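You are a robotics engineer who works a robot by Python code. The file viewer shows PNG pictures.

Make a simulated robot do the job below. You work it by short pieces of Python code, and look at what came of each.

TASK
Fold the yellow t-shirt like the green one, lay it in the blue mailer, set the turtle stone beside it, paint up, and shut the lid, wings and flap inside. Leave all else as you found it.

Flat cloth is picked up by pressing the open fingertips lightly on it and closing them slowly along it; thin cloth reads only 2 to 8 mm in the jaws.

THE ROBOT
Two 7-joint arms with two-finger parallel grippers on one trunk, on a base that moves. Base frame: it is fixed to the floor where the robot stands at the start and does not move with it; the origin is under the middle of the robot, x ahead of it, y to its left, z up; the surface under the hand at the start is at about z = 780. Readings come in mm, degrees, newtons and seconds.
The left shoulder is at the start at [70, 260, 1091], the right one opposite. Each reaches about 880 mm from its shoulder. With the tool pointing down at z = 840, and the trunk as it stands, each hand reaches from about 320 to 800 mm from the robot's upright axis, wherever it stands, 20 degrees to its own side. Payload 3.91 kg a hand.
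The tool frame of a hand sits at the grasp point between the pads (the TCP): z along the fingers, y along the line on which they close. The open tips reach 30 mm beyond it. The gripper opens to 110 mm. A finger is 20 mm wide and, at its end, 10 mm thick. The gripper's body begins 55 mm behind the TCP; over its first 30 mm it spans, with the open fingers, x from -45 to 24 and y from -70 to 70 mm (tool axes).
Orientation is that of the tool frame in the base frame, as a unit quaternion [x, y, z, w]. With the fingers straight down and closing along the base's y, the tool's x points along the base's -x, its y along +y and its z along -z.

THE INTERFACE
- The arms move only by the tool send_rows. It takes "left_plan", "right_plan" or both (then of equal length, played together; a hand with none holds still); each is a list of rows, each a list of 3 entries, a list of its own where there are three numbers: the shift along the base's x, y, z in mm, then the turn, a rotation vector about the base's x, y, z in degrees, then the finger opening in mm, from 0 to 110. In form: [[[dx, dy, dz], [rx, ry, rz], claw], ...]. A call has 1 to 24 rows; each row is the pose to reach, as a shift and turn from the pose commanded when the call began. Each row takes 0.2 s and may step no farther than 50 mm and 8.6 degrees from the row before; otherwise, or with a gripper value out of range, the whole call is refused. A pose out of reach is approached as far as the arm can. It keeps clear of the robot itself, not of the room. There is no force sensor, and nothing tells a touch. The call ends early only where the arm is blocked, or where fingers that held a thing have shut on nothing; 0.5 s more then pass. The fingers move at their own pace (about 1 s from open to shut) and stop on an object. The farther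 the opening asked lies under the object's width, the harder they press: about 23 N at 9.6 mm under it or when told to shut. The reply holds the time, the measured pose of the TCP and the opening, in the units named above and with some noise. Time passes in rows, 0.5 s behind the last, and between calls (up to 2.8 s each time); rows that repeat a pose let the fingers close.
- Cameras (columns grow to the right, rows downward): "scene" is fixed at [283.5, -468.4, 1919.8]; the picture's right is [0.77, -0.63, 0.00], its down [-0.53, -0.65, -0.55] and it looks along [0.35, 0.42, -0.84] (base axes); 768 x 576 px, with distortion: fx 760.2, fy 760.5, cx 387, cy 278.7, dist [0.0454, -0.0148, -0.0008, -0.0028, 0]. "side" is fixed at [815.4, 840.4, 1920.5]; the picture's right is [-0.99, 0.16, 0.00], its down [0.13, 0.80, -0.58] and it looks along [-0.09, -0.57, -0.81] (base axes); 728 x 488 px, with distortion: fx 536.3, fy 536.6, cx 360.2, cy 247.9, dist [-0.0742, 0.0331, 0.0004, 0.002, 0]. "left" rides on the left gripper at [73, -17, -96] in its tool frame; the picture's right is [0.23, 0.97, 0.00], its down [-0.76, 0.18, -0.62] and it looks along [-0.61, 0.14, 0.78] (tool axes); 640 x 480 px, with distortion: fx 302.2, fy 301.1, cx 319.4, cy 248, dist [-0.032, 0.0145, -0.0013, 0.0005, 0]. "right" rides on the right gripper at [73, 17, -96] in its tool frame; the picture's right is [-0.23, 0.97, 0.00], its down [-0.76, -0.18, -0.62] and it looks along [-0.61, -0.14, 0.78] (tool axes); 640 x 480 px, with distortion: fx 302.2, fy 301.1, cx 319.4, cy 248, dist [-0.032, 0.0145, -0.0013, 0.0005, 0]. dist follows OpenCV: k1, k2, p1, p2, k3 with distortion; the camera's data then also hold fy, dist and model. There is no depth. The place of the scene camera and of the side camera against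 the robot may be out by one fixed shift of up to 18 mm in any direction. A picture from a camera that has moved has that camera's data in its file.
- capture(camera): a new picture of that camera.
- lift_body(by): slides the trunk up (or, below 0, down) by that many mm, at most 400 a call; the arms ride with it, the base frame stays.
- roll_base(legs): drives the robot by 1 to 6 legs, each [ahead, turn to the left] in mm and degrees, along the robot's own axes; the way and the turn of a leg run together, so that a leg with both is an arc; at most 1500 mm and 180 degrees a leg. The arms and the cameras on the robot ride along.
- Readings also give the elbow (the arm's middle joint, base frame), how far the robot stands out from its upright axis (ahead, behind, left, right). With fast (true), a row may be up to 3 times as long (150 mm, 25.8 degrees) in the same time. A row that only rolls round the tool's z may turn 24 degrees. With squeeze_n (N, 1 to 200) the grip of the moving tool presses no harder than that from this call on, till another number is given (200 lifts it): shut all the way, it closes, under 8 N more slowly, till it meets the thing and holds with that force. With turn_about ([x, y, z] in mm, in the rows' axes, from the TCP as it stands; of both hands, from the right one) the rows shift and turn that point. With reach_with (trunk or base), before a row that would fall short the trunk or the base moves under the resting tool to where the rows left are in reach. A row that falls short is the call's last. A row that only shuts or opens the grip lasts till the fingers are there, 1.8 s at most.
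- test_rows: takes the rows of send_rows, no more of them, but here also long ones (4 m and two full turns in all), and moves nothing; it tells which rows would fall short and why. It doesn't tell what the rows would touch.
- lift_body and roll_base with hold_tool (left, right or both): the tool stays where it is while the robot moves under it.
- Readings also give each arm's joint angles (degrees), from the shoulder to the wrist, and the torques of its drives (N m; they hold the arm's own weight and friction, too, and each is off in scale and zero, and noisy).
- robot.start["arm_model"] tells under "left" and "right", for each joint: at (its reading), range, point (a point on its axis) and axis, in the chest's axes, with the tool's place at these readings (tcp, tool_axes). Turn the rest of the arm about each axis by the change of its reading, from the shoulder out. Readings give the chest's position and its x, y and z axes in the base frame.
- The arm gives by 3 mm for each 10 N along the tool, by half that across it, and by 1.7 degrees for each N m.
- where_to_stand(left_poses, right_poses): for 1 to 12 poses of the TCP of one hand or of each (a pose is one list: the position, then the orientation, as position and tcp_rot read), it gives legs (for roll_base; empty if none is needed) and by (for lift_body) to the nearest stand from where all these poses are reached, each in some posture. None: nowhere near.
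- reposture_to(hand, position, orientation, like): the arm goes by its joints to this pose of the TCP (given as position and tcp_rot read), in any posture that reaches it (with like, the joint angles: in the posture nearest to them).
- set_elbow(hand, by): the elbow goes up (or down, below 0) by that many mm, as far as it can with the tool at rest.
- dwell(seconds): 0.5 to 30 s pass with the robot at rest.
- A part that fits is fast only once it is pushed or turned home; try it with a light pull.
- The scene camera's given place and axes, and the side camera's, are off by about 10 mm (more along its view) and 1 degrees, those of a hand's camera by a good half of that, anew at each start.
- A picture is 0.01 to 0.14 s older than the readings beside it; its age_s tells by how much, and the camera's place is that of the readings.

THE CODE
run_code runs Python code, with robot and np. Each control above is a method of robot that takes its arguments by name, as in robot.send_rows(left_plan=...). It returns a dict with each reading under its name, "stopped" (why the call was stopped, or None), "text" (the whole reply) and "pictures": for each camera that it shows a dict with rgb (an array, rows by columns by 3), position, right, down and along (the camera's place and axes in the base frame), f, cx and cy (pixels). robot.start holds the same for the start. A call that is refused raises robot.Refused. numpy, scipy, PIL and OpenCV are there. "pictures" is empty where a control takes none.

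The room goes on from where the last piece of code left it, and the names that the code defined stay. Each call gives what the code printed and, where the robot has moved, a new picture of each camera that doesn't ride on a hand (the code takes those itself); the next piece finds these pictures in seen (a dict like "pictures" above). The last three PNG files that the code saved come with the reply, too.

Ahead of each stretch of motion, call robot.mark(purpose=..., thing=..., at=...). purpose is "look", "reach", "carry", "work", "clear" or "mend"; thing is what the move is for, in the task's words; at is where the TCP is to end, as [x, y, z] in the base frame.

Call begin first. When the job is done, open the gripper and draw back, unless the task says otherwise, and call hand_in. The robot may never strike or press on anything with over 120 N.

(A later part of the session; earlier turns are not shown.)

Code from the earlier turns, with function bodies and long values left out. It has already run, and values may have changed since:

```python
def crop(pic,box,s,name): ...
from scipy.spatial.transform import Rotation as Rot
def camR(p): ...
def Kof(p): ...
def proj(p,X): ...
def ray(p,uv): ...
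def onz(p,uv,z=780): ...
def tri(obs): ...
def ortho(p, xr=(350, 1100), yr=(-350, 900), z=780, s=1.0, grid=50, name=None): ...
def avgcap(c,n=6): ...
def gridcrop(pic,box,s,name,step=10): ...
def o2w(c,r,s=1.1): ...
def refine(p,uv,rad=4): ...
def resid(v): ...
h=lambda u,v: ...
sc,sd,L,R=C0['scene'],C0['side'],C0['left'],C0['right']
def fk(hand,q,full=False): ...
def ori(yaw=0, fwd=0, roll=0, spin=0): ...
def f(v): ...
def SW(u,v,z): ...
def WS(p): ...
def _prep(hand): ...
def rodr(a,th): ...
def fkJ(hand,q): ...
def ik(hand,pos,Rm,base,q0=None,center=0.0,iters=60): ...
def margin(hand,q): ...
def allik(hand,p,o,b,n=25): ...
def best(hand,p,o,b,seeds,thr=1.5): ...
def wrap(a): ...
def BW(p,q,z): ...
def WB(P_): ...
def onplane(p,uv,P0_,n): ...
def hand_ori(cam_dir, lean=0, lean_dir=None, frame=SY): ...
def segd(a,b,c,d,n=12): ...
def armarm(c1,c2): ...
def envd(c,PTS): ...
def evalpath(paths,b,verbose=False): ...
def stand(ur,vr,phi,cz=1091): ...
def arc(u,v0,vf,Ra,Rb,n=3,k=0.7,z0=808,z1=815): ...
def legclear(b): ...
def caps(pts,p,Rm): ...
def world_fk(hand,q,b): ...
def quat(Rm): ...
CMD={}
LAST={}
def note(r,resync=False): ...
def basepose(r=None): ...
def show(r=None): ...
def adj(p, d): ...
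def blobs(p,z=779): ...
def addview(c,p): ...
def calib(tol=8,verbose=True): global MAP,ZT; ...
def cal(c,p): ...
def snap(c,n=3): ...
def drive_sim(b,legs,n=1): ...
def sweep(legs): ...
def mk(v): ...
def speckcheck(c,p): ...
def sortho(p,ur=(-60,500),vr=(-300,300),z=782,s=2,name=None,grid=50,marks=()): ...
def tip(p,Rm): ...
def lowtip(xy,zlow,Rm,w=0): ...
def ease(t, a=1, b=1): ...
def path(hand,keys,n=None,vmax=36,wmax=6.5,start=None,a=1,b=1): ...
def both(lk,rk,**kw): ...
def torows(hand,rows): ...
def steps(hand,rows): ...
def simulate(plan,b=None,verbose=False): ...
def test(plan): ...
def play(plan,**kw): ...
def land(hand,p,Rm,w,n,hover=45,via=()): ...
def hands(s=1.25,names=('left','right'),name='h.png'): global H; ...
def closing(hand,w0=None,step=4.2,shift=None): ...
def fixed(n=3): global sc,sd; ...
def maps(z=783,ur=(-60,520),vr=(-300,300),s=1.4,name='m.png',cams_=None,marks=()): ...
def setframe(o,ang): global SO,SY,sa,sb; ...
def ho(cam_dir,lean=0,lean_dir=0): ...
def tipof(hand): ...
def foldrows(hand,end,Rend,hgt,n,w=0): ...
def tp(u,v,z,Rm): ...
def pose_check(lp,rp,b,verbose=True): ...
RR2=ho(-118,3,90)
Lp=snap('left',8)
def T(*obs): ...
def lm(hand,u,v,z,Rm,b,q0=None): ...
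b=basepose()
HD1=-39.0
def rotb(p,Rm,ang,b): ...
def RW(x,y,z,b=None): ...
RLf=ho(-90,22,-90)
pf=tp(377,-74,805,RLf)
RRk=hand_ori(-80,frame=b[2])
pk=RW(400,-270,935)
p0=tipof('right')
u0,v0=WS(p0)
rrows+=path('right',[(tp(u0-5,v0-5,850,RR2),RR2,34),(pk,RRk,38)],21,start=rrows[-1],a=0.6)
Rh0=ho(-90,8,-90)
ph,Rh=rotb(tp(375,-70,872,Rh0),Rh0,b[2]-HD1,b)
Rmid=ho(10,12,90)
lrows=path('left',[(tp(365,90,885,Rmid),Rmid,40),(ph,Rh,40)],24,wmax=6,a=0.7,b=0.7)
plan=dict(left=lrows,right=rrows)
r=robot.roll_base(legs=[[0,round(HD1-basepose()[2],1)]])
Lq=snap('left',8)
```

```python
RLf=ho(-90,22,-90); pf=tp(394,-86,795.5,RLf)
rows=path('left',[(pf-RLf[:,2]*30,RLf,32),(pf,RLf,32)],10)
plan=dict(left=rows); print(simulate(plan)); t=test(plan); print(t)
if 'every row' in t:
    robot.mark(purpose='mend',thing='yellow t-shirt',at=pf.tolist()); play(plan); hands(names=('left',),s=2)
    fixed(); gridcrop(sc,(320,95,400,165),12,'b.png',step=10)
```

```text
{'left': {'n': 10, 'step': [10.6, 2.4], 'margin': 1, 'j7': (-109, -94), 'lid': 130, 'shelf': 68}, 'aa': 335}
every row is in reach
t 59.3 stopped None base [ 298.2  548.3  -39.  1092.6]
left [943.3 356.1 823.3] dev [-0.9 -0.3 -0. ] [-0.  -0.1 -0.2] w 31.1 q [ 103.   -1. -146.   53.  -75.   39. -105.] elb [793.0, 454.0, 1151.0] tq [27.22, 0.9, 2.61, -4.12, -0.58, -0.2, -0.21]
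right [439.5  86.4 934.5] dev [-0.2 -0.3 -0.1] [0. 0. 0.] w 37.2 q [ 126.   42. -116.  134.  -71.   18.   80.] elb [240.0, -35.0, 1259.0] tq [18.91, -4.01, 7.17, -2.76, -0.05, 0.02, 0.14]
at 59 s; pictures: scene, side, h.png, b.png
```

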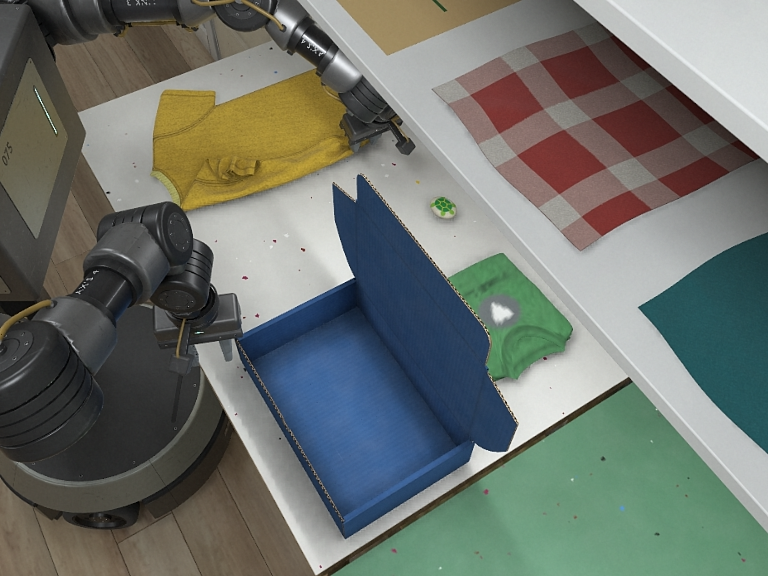

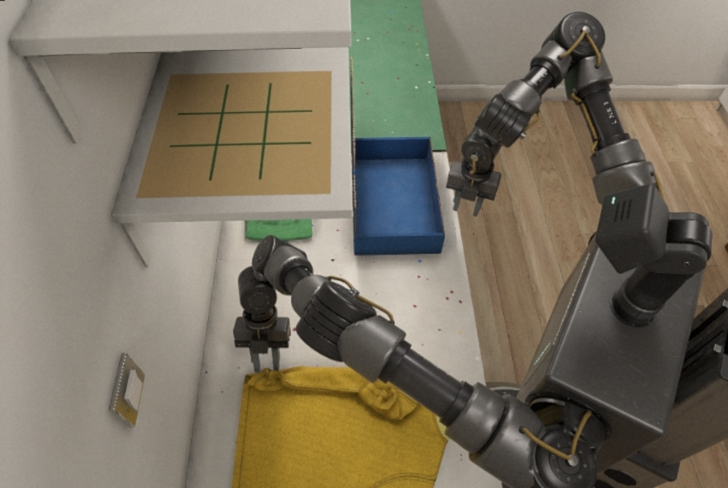

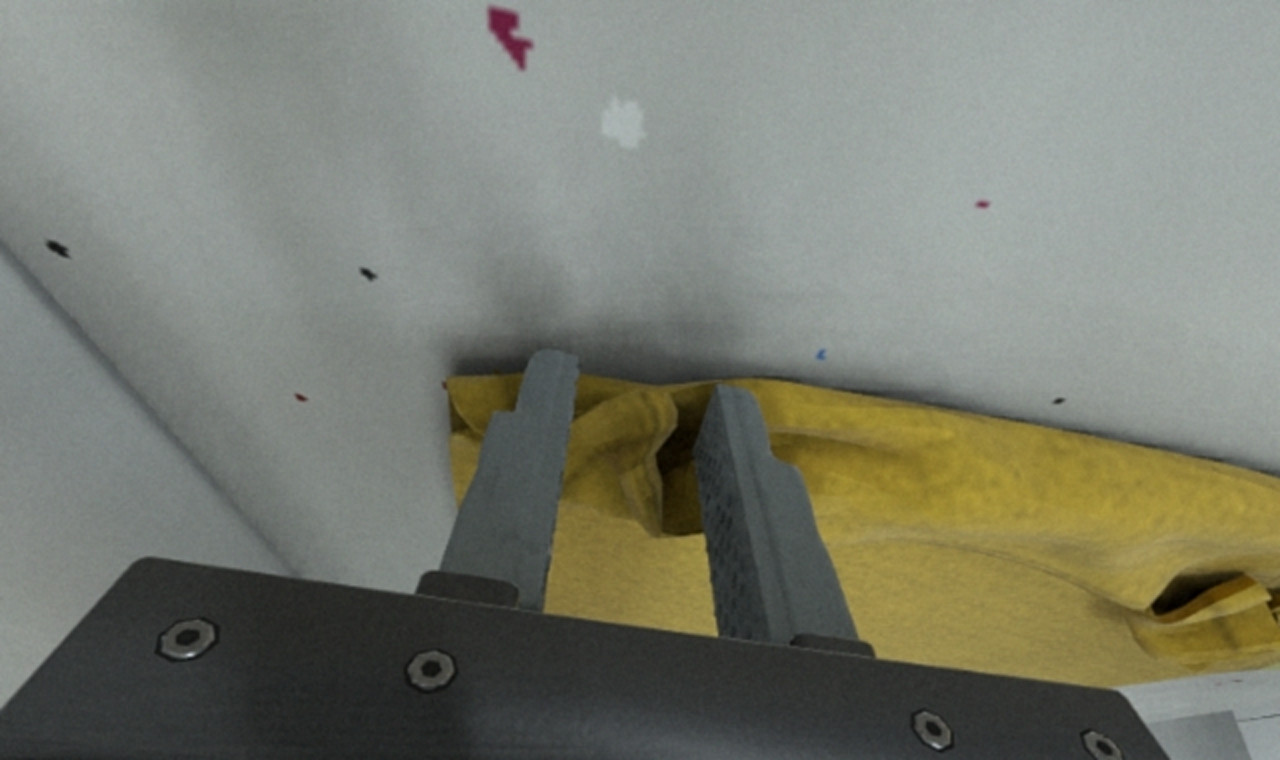

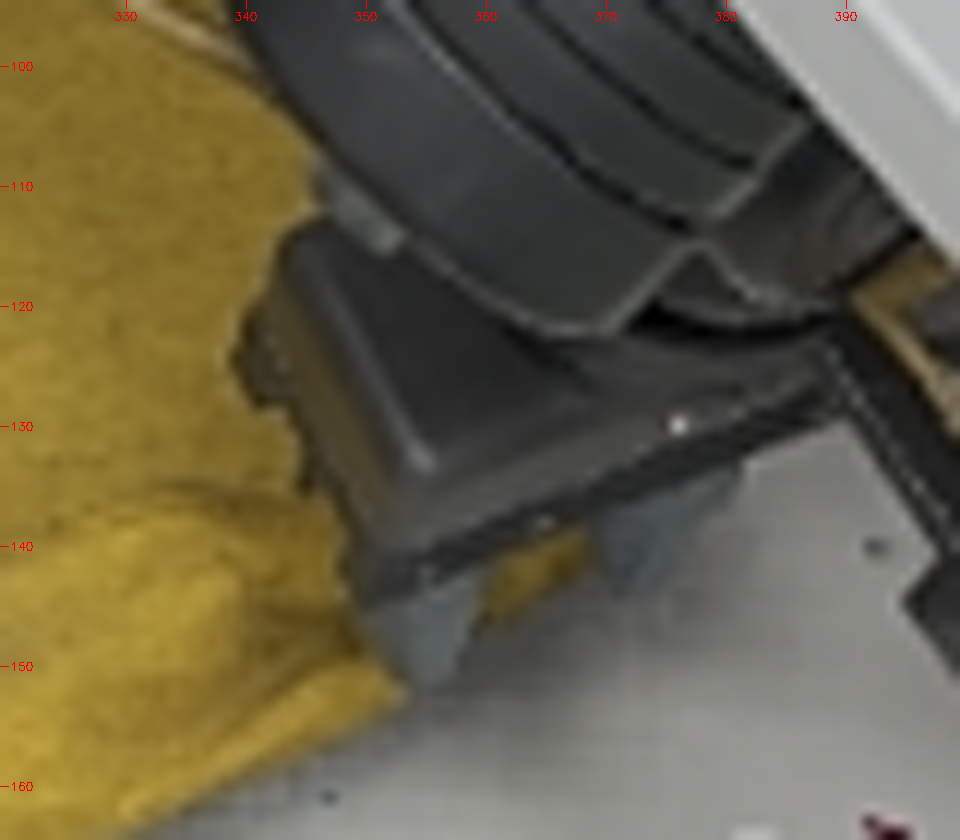

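```python
Lr=snap('left',6)
gridcrop(Lr,(260,165,400,285),8,'a.png',step=10)
def intool(hand,X): p=np.array(LAST[hand+'_position']); Rm=Rot.from_quat(LAST[hand+'_tcp_rot']).as_matrix(); return ((X-p)@Rm).round(1)
for a_,b_ in [((303,91),(328,195)),((306,105),(333,206)),((314,110),(338,210)),((300,120),(320,232))]:
    X,e=tri([(Lq,a_),(Lr,b_)]); print(WS(X).round(1),X[2].round(1),e,intool('left',X))
```

```text
[390.5 -89.8] 794.2 [1.2 1.2] [ 3.6  2.7 29.9]
[386.7 -82.3] 794.4 [1.7 1.7] [-3.4  6.5 32.5]
[382.3 -80. ] 794.1 [0.5 0.5] [-5.5 10.9 33.7]
[390.1 -77.6] 807.5 [0.5 0.5] [-12.7   3.2  22.2]
at 59 s; pictures: a.png
```

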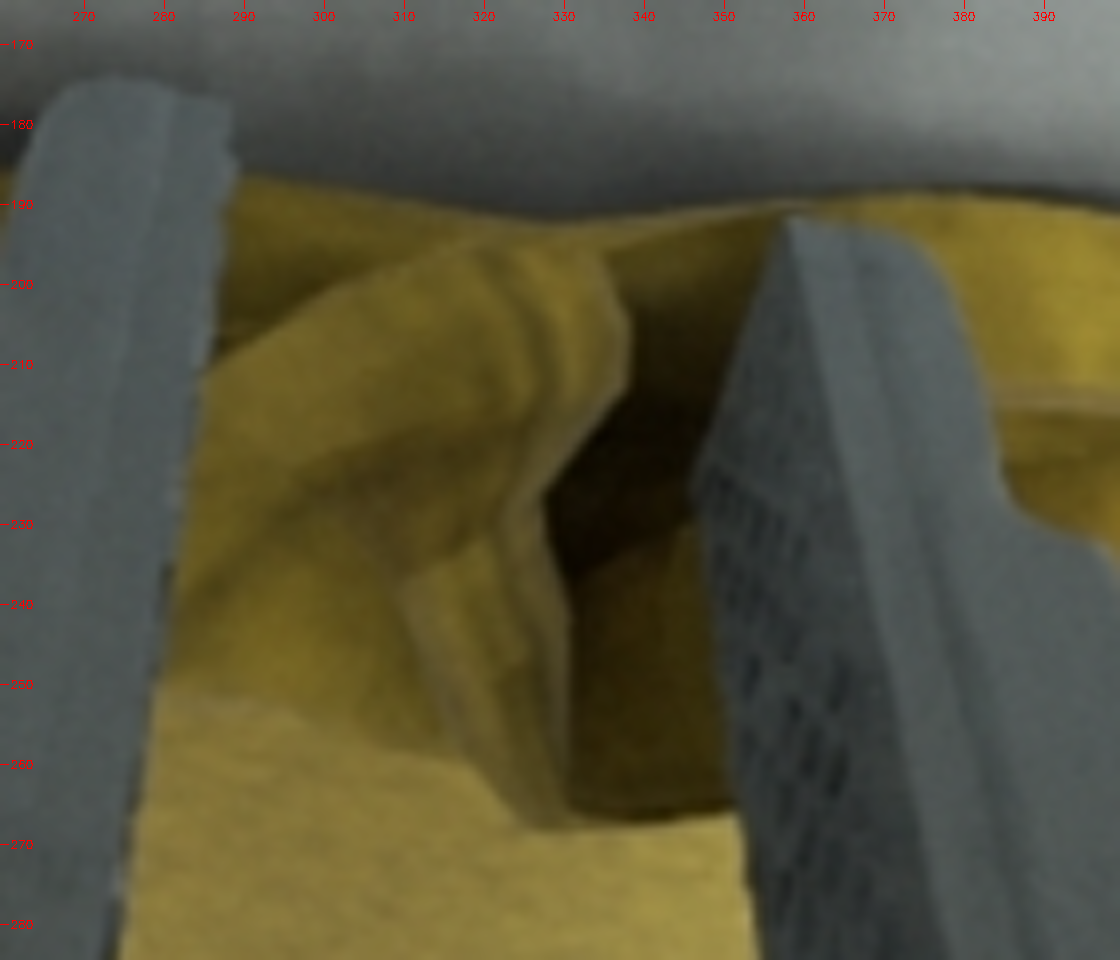

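```python
pf2=tp(393,-83,791.5,RLf)
rows=[((pf+pf2)/2,RLf,32),(pf2,RLf,32)]+[(pf2,RLf,w) for w in (27,22,17,12,6,0,0)]
play(dict(left=rows)); hands(names=('left',),s=2)
```

```text
t 67.4 stopped None base [ 298.1  548.2  -39.  1092.6]
left [943.1 359.  819.5] dev [-0.6 -0.6  0.2] [ 0.  -0.1 -0.2] w 2.4 q [ 103.    0. -145.   54.  -75.   38. -104.] elb [796.0, 457.0, 1150.0] tq [27.15, 0.39, 2.46, -3.96, -0.67, -0.13, -0.27]
right [439.4  86.2 934.4] dev [-0.3 -0.5 -0.2] [0. 0. 0.] w 37.2 q [ 126.   42. -116.  134.  -71.   18.   80.] elb [240.0, -35.0, 1259.0] tq [18.81, -3.59, 7.8, -2.65, -0.01, -0.04, 0.14]
at 67 s; pictures: scene, side, h.png
```

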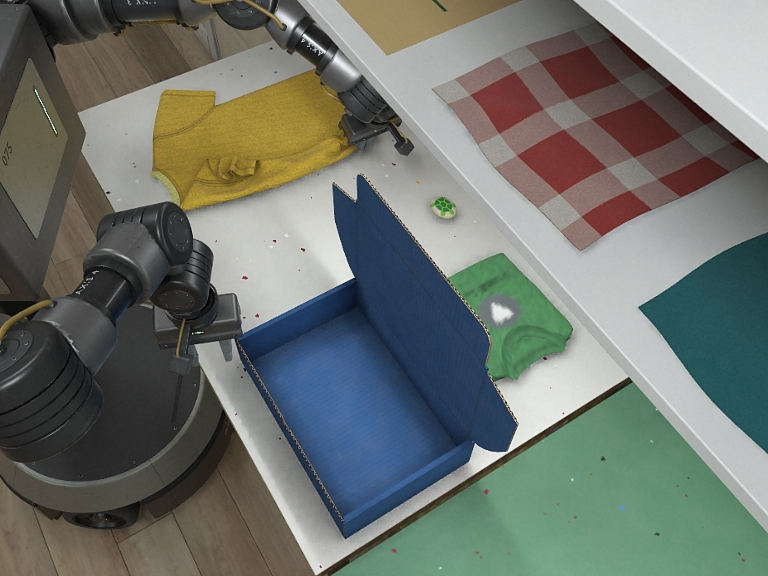

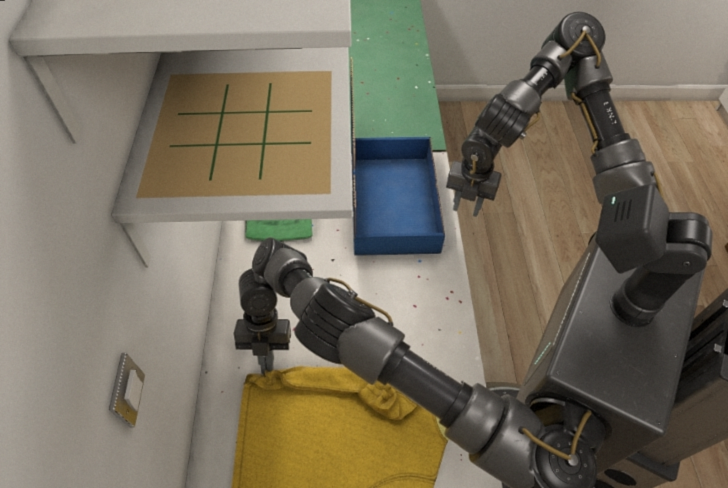

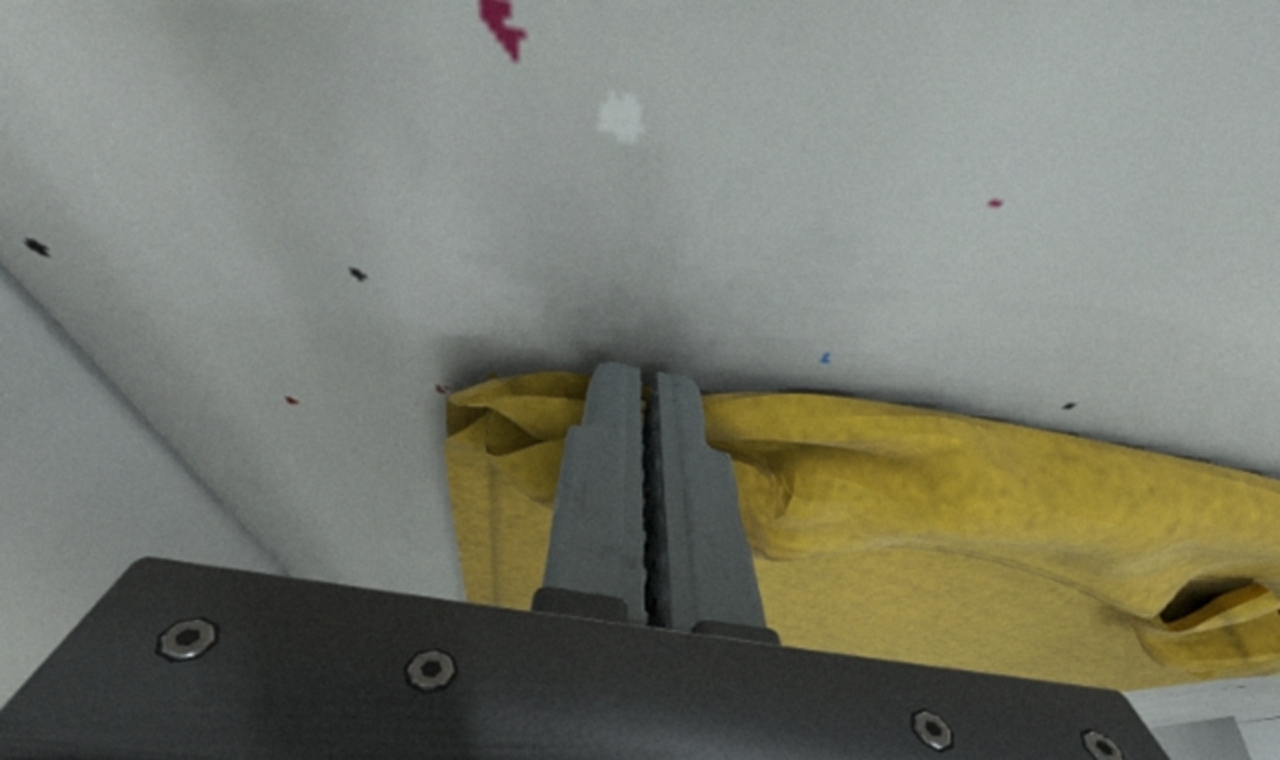

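```python
R1=ho(-90,5,-90); R2=ho(-90,32,90)
rows=path('left',[(tp(405,-84,820,R1),R1,0),(tp(426,-86,840,R2),R2,0)],12)
plan=dict(left=rows); print(simulate(plan)); play(plan); hands(names=('left',),s=2)
fixed(); gridcrop(sc,(300,75,400,175),10,'b.png',step=10); gridcrop(sd,(225,340,345,420),10,'a.png',step=10);
```

```text
{'left': {'n': 12, 'step': [9.4, 5.6], 'margin': 5, 'j7': (-105, -99), 'lid': 154, 'shelf': 94}, 'aa': 356}
t 70.2 stopped None base [ 298.5  548.6  -39.  1092.6]
left [980.2 378.5 865.9] dev [0.1 0.4 0.5] [-0.1  0.  -0.1] w 2.4 q [ 104.   46. -116.   86.  -43.   20. -102.] elb [891.0, 727.0, 1147.0] tq [22.02, -2.18, 9.27, -0.94, 1.12, 0.01, -0.31]
right [439.7  86.6 934.6] dev [ 0.  -0.1  0. ] [0. 0. 0.] w 37.2 q [ 126.   42. -116.  134.  -71.   18.   80.] elb [240.0, -35.0, 1259.0] tq [18.49, -3.84, 7.45, -2.74, -0.01, 0.0, 0.1]
at 70 s; pictures: scene, side, h.png, b.png, a.png
```

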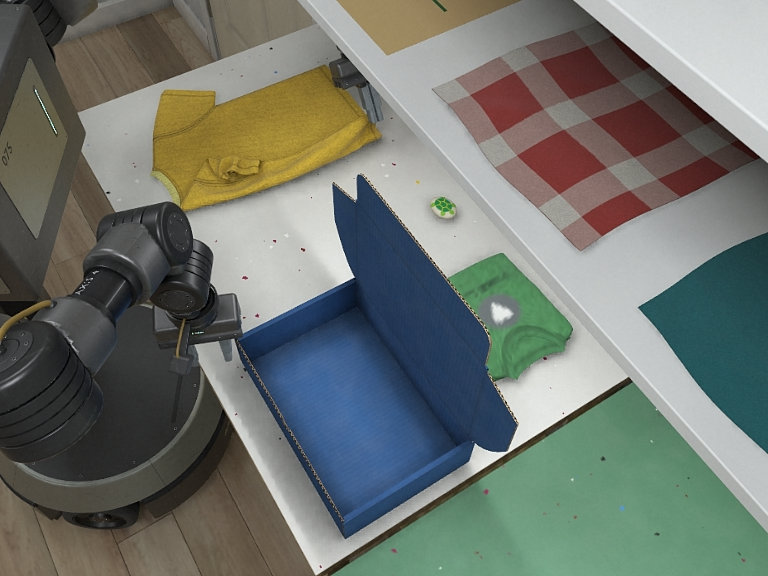

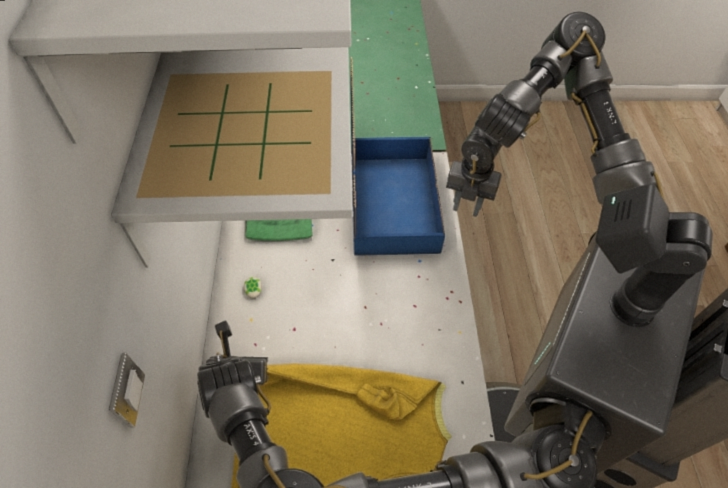

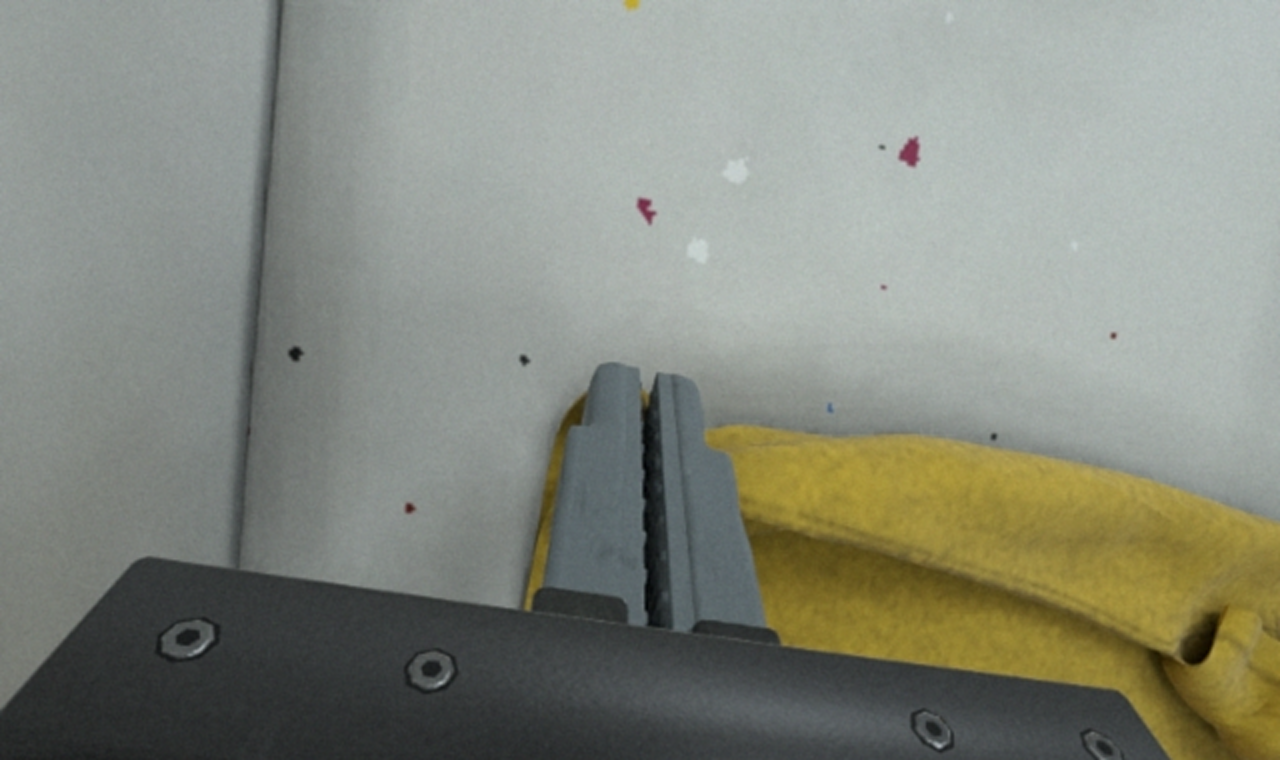

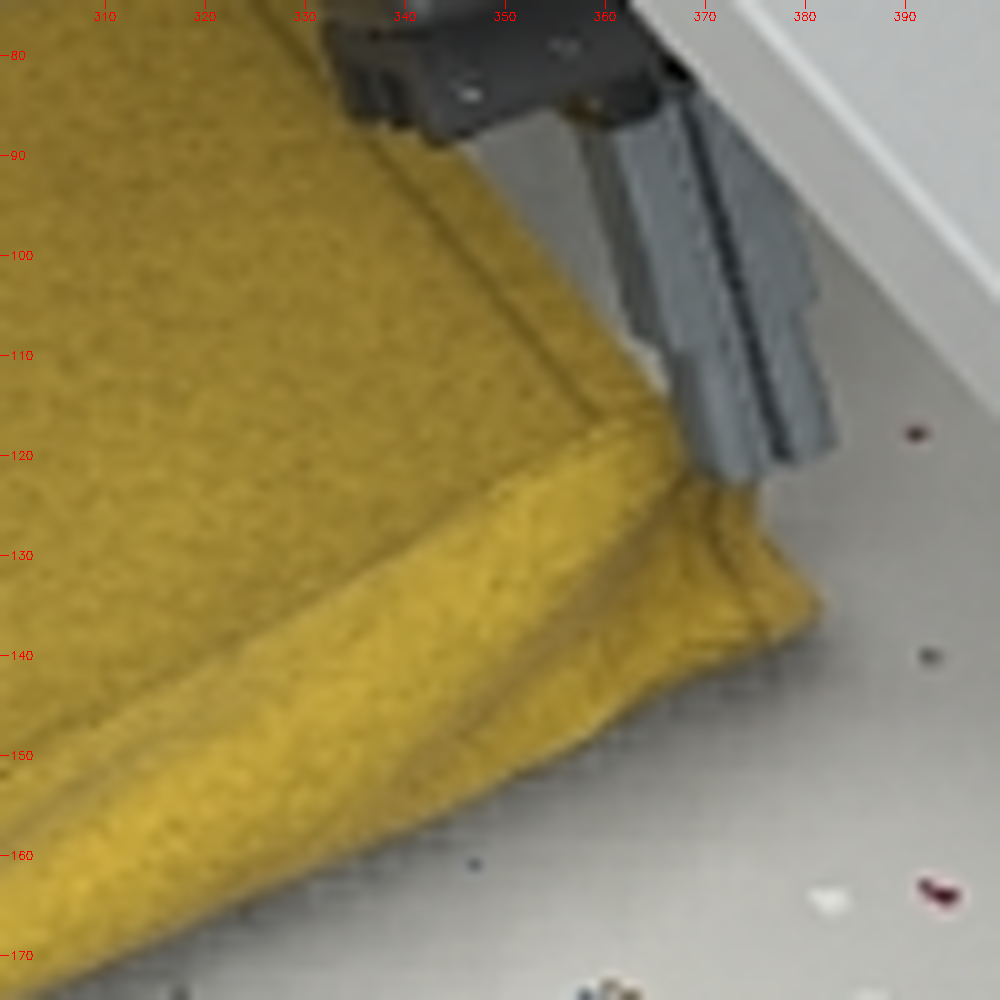

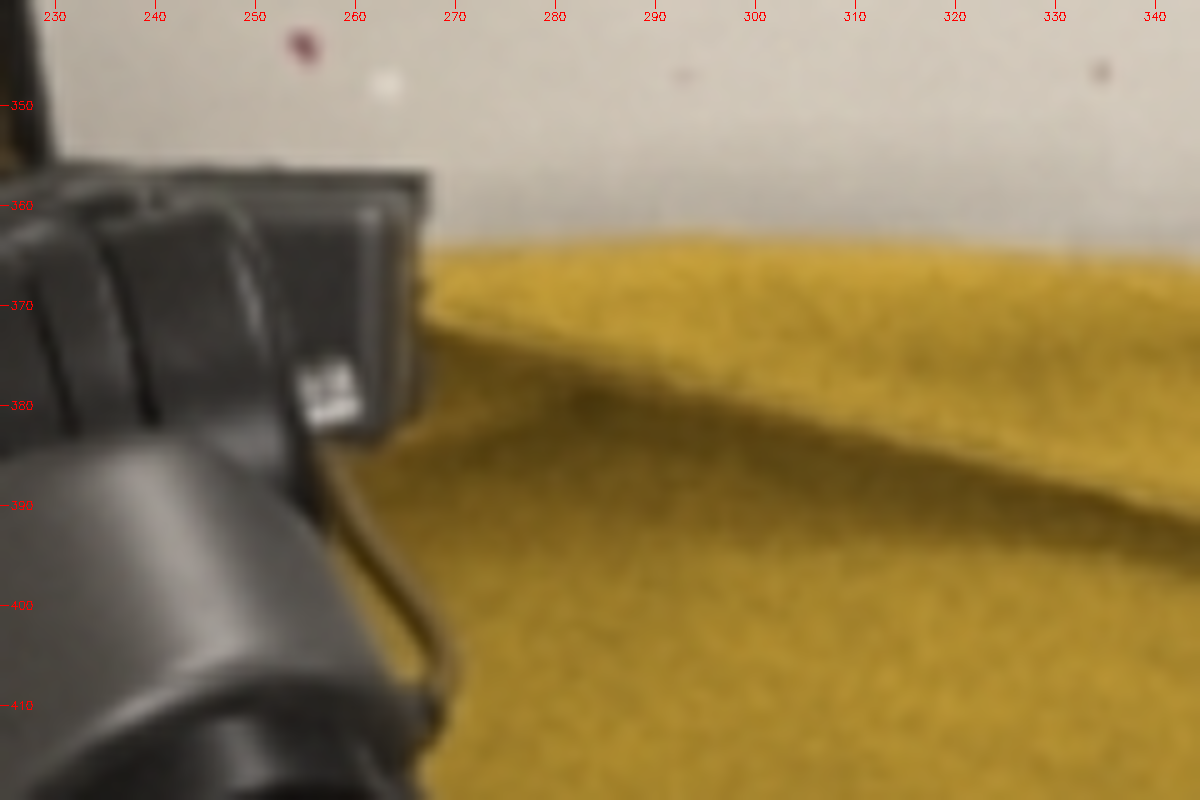

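```python
R3=ho(-90,52,90); R4=ho(-90,68,90)
rows=path('left',[(tp(430,-55,833,R3),R3,0),(tp(433,-34,810,R4),R4,0)],9)
plan=dict(left=rows); print(simulate(plan)); play(plan); hands(names=('left',),s=2)
maps(z=790); gridcrop(sc,(300,75,400,175),10,'b.png',step=10);
```

```text
{'left': {'n': 9, 'step': [11.0, 5.0], 'margin': 34, 'j7': (-114, -103), 'lid': 326, 'shelf': 221}, 'aa': 416}
t 72.7 stopped None base [ 298.4  548.6  -39.  1092.7]
left [997.3 440.3 821.5] dev [0.  0.2 0.3] [-0.2  0.1  0. ] w 2.4 q [  77.   63. -105.   84.   -2.   35. -110.] elb [868.0, 839.0, 1039.0] tq [17.53, 3.03, 9.36, 0.34, 1.7, 0.33, -0.29]
right [439.6  86.6 934.6] dev [-0.1 -0.1  0. ] [0. 0. 0.] w 37.2 q [ 126.   42. -116.  134.  -71.   18.   80.] elb [240.0, -35.0, 1259.0] tq [18.55, -3.89, 7.29, -2.92, -0.04, -0.03, 0.12]
at 73 s; pictures: scene, side, h.png, m.png, b.png
```

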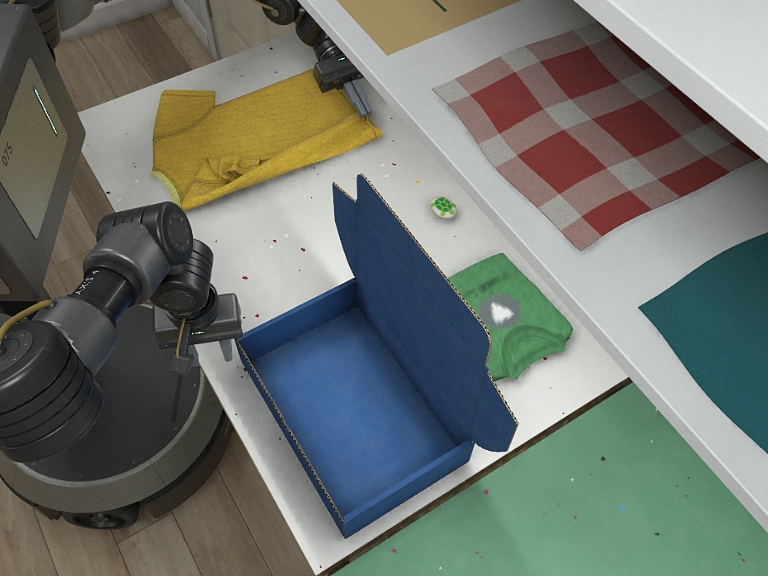

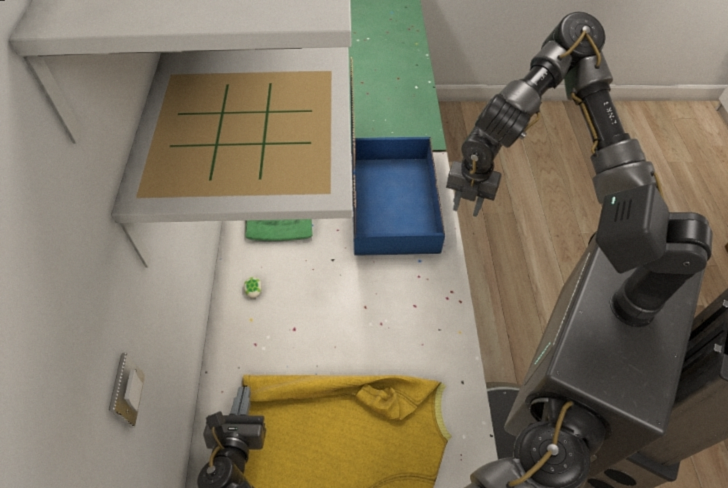

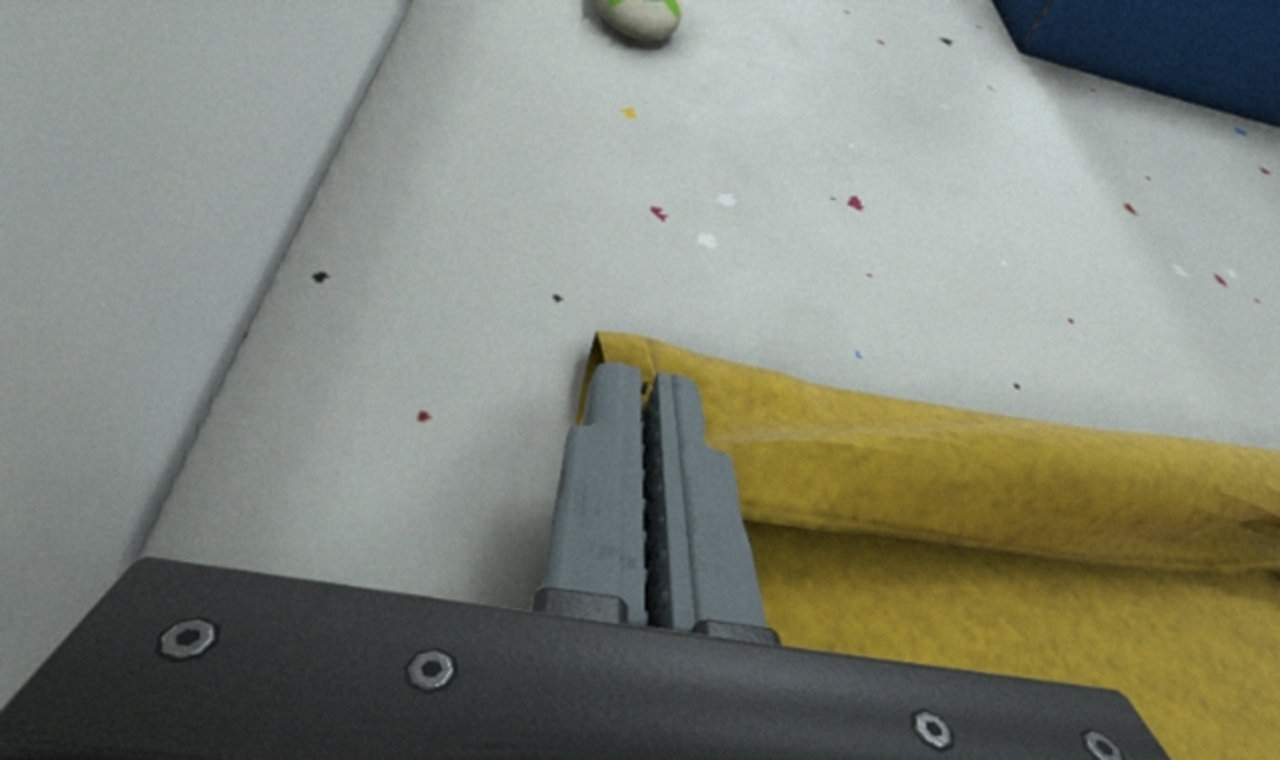

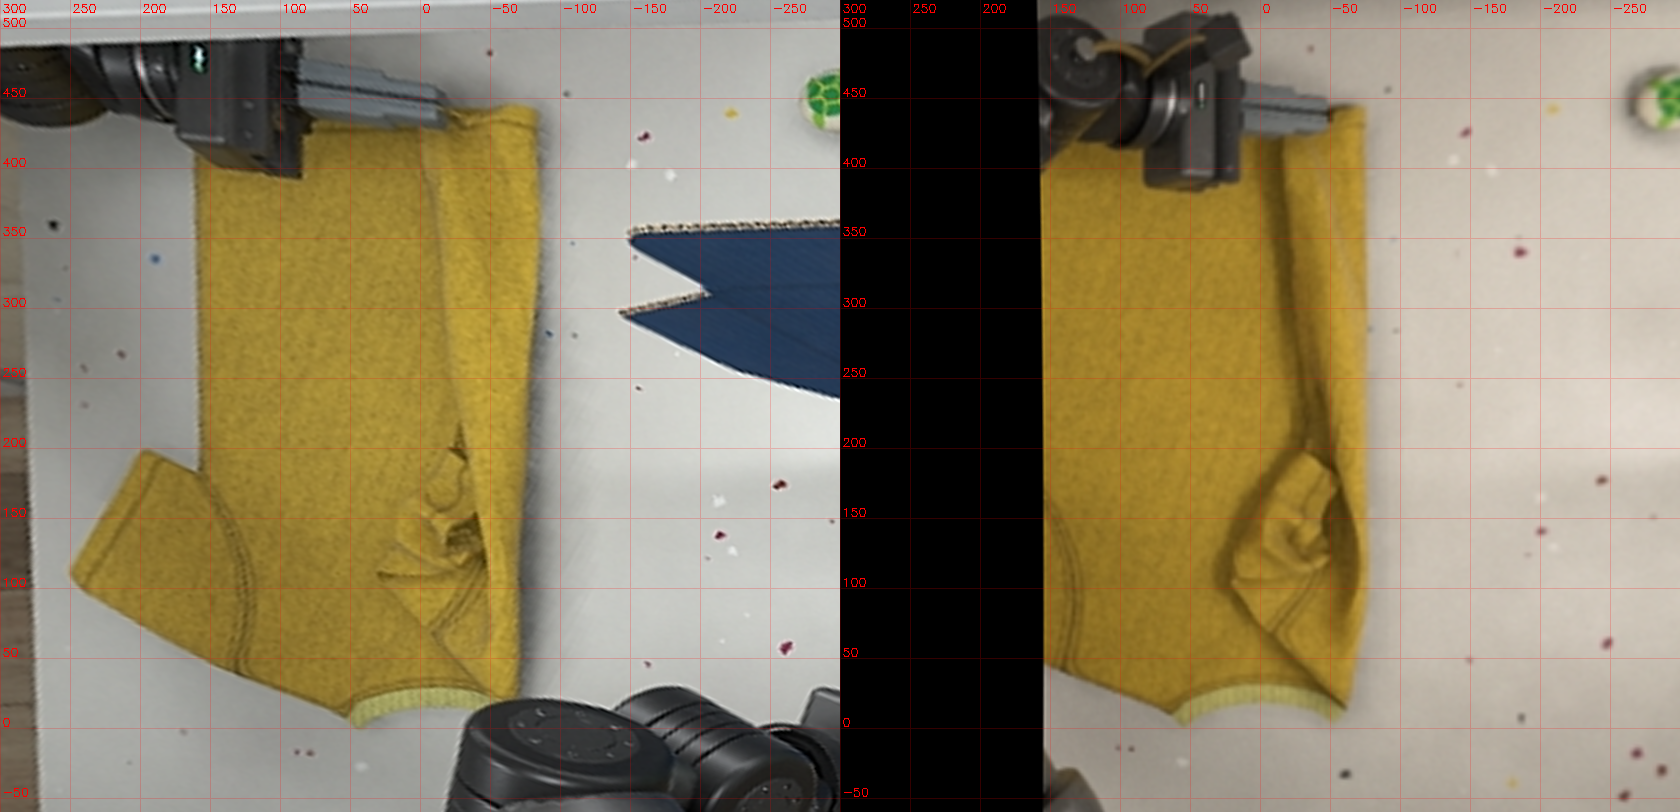

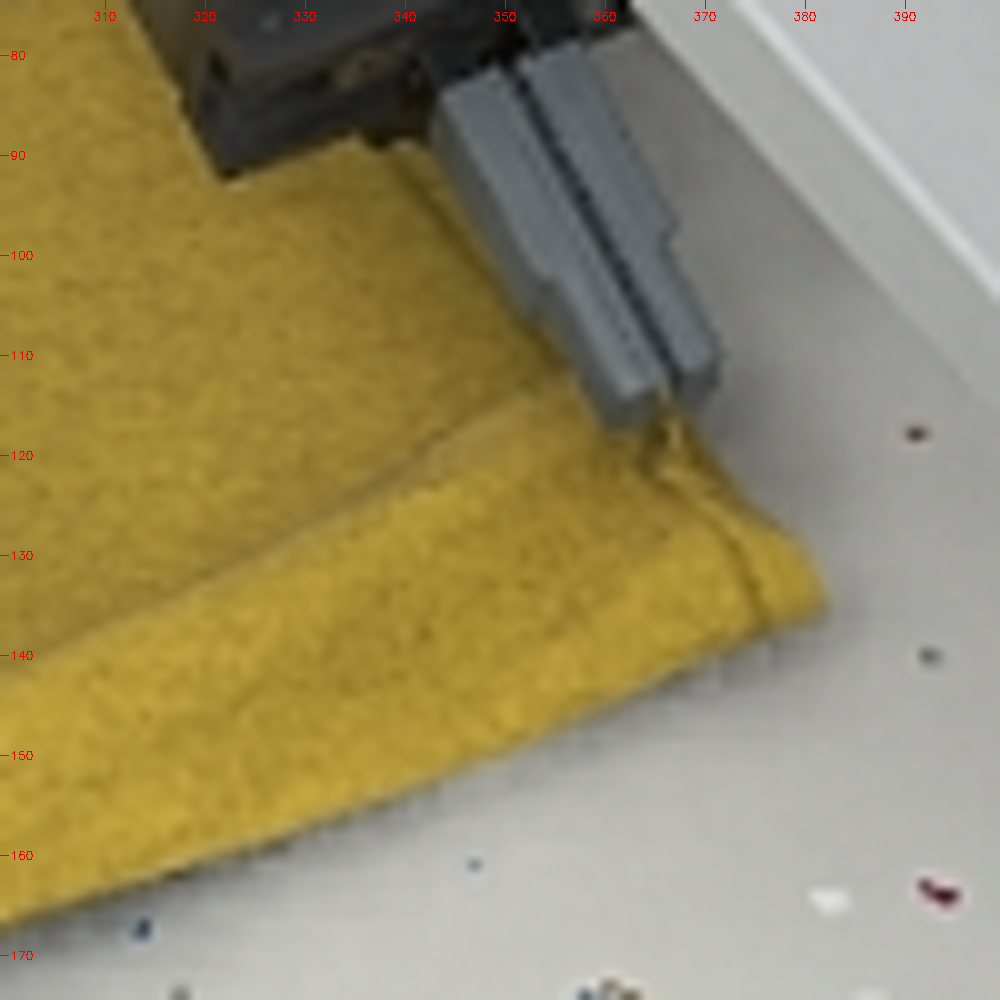

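```python
R5=ho(-90,63,90)
rows=[(tp(430,-36,805,ho(-90,66,90)),ho(-90,66,90),0),(tp(427,-38,800,R5),R5,0),(tp(427,-38,798,R5),R5,10),(tp(427,-36,798,R5),R5,20),(tp(427,-32,799,R5),R5,26)]
Rs=ho(-120,25,-120); Rm_=ho(-100,35,80)
rows+=path('left',[(tp(425,0,825,R5),R5,30),(tp(340,10,875,Rm_),Rm_,40),(tp(145,-28,872,Rs),Rs,44)],19,start=rows[-1],a=0.6)
plan=dict(left=rows); print(simulate(plan)); t=test(plan); print(t)
if 'every row' in t:
    robot.mark(purpose='mend',thing='yellow t-shirt',at=rows[-1][0].tolist()); play(plan); hands(names=('left',),s=2); maps(z=790)
```

```text
{'left': {'n': 24, 'step': [25.9, 6.3], 'margin': 11, 'j7': (-117, -63), 'lid': 197, 'shelf': 44}, 'aa': 235}
every row is in reach
t 78.2 stopped None base [ 298.1  548.3  -39.  1092.2]
left [700.5 455.  898.8] dev [-1.   0.2 -0.4] [-0.2 -0.  -0. ] w 43.5 q [ 124.    4. -120.  132.  -71.   21.  -63.] elb [766.0, 500.0, 1290.0] tq [17.55, 2.57, 4.74, -0.97, -0.73, 0.09, -0.33]
right [439.4  86.3 934.5] dev [-0.3 -0.4 -0.1] [0. 0. 0.] w 37.2 q [ 126.   42. -116.  134.  -71.   19.   80.] elb [240.0, -35.0, 1259.0] tq [19.0, -3.02, 7.81, -2.55, 0.13, 0.04, 0.07]
at 78 s; pictures: scene, side, h.png, m.png
```

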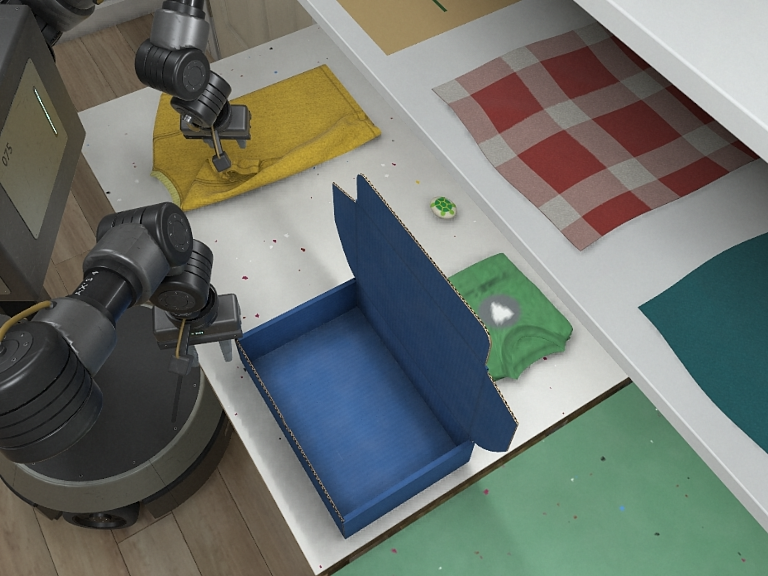

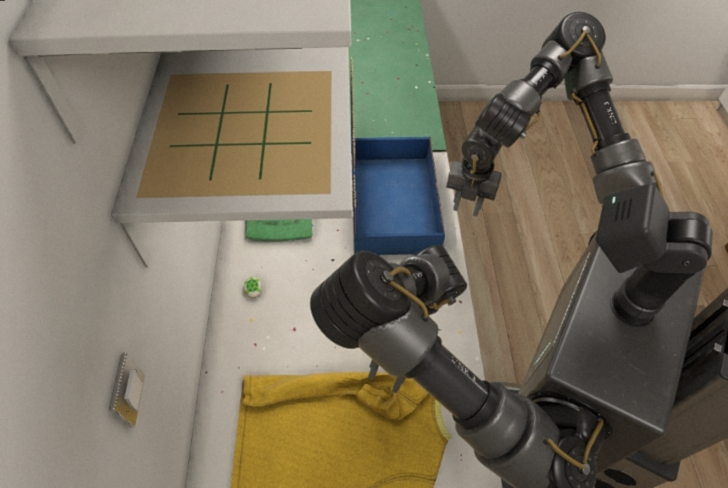

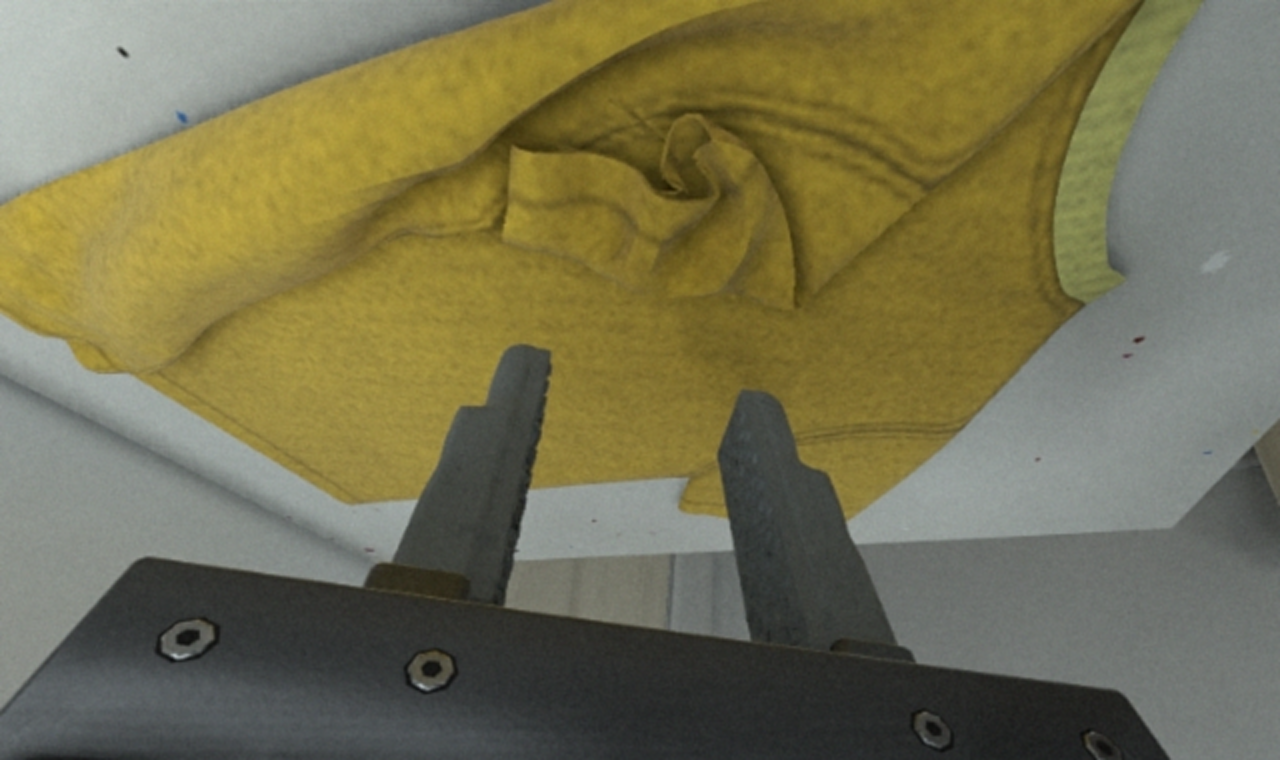

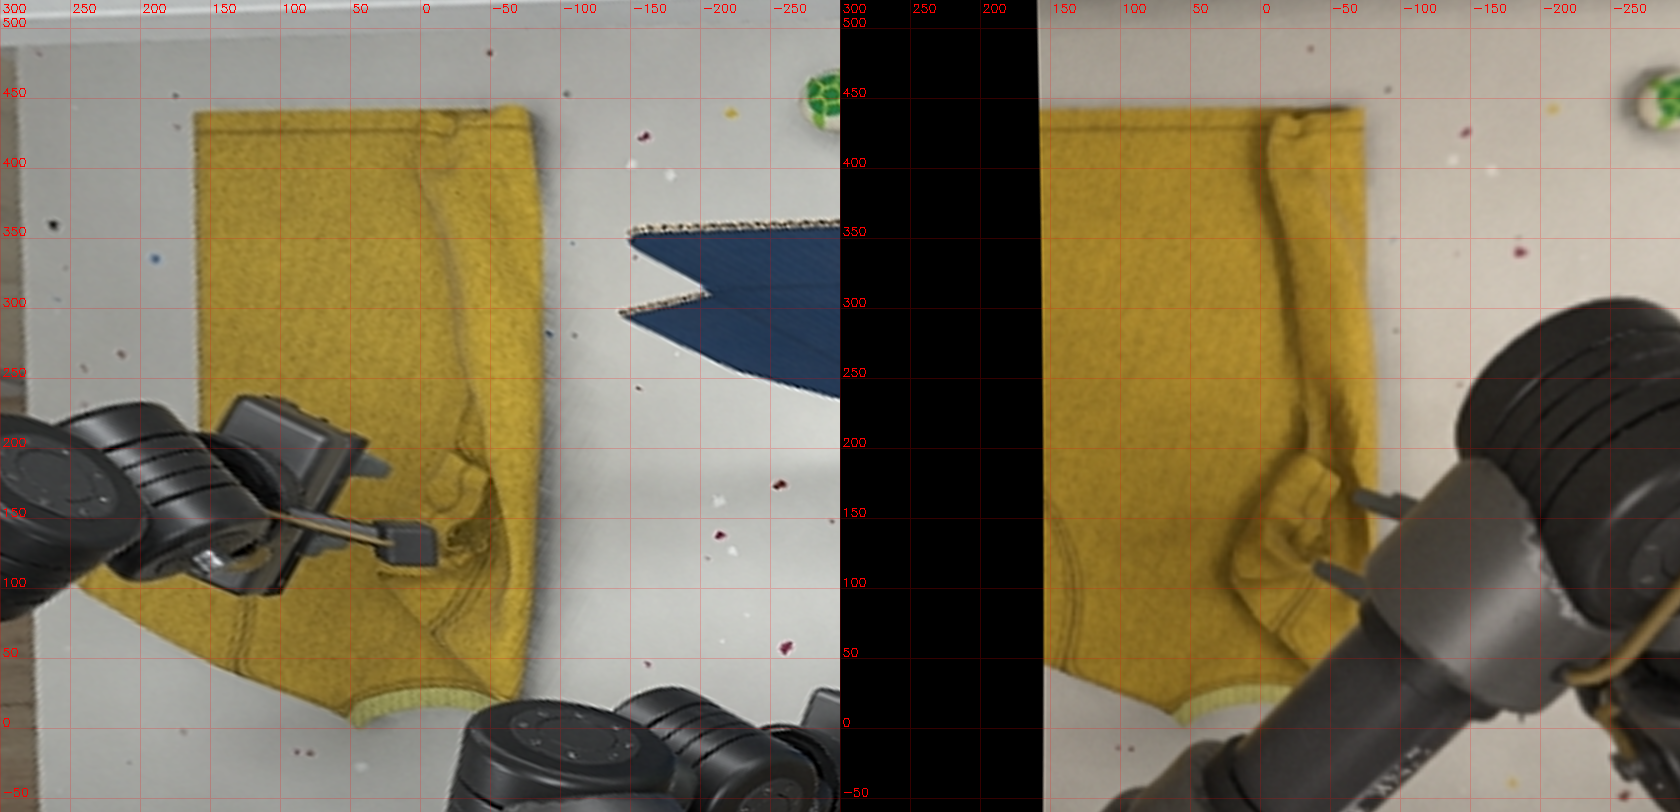

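```python
Ls=snap('left',8)
gridcrop(Ls,(230,30,430,170),7,'a.png',step=10)
print('upper curl',T((Lq,(596,218)),(Ls,(343,57))))
print('fin top',T((Lq,(590,242)),(Ls,(353,99))),T((sc,(230.5,169)),(Ls,(353,99))))
print('lower corner',T((Lq,(569,205)),(Ls,(256,73))))
print('curl2',T((Lq,(609,229)),(Ls,(356,68))))
print('top crease',T((Lq,(563,278)),(Ls,(398,153))))
```

```text
upper curl (array([131.6, -46.4, 791.7]), array([0.1, 0.1]))
fin top (array([129.5, -29.6, 804.3]), array([0.3, 0.3])) (array([132.7, -30. , 805. ]), array([3.4, 3.4]))
lower corner (array([176.8, -57.5, 802.4]), array([0.8, 0.8]))
curl2 (array([124.5, -44.8, 801.9]), array([0.1, 0.1]))
top crease (array([109.4,  19.7, 802.8]), array([0.1, 0.1]))
at 78 s; pictures: a.png
```

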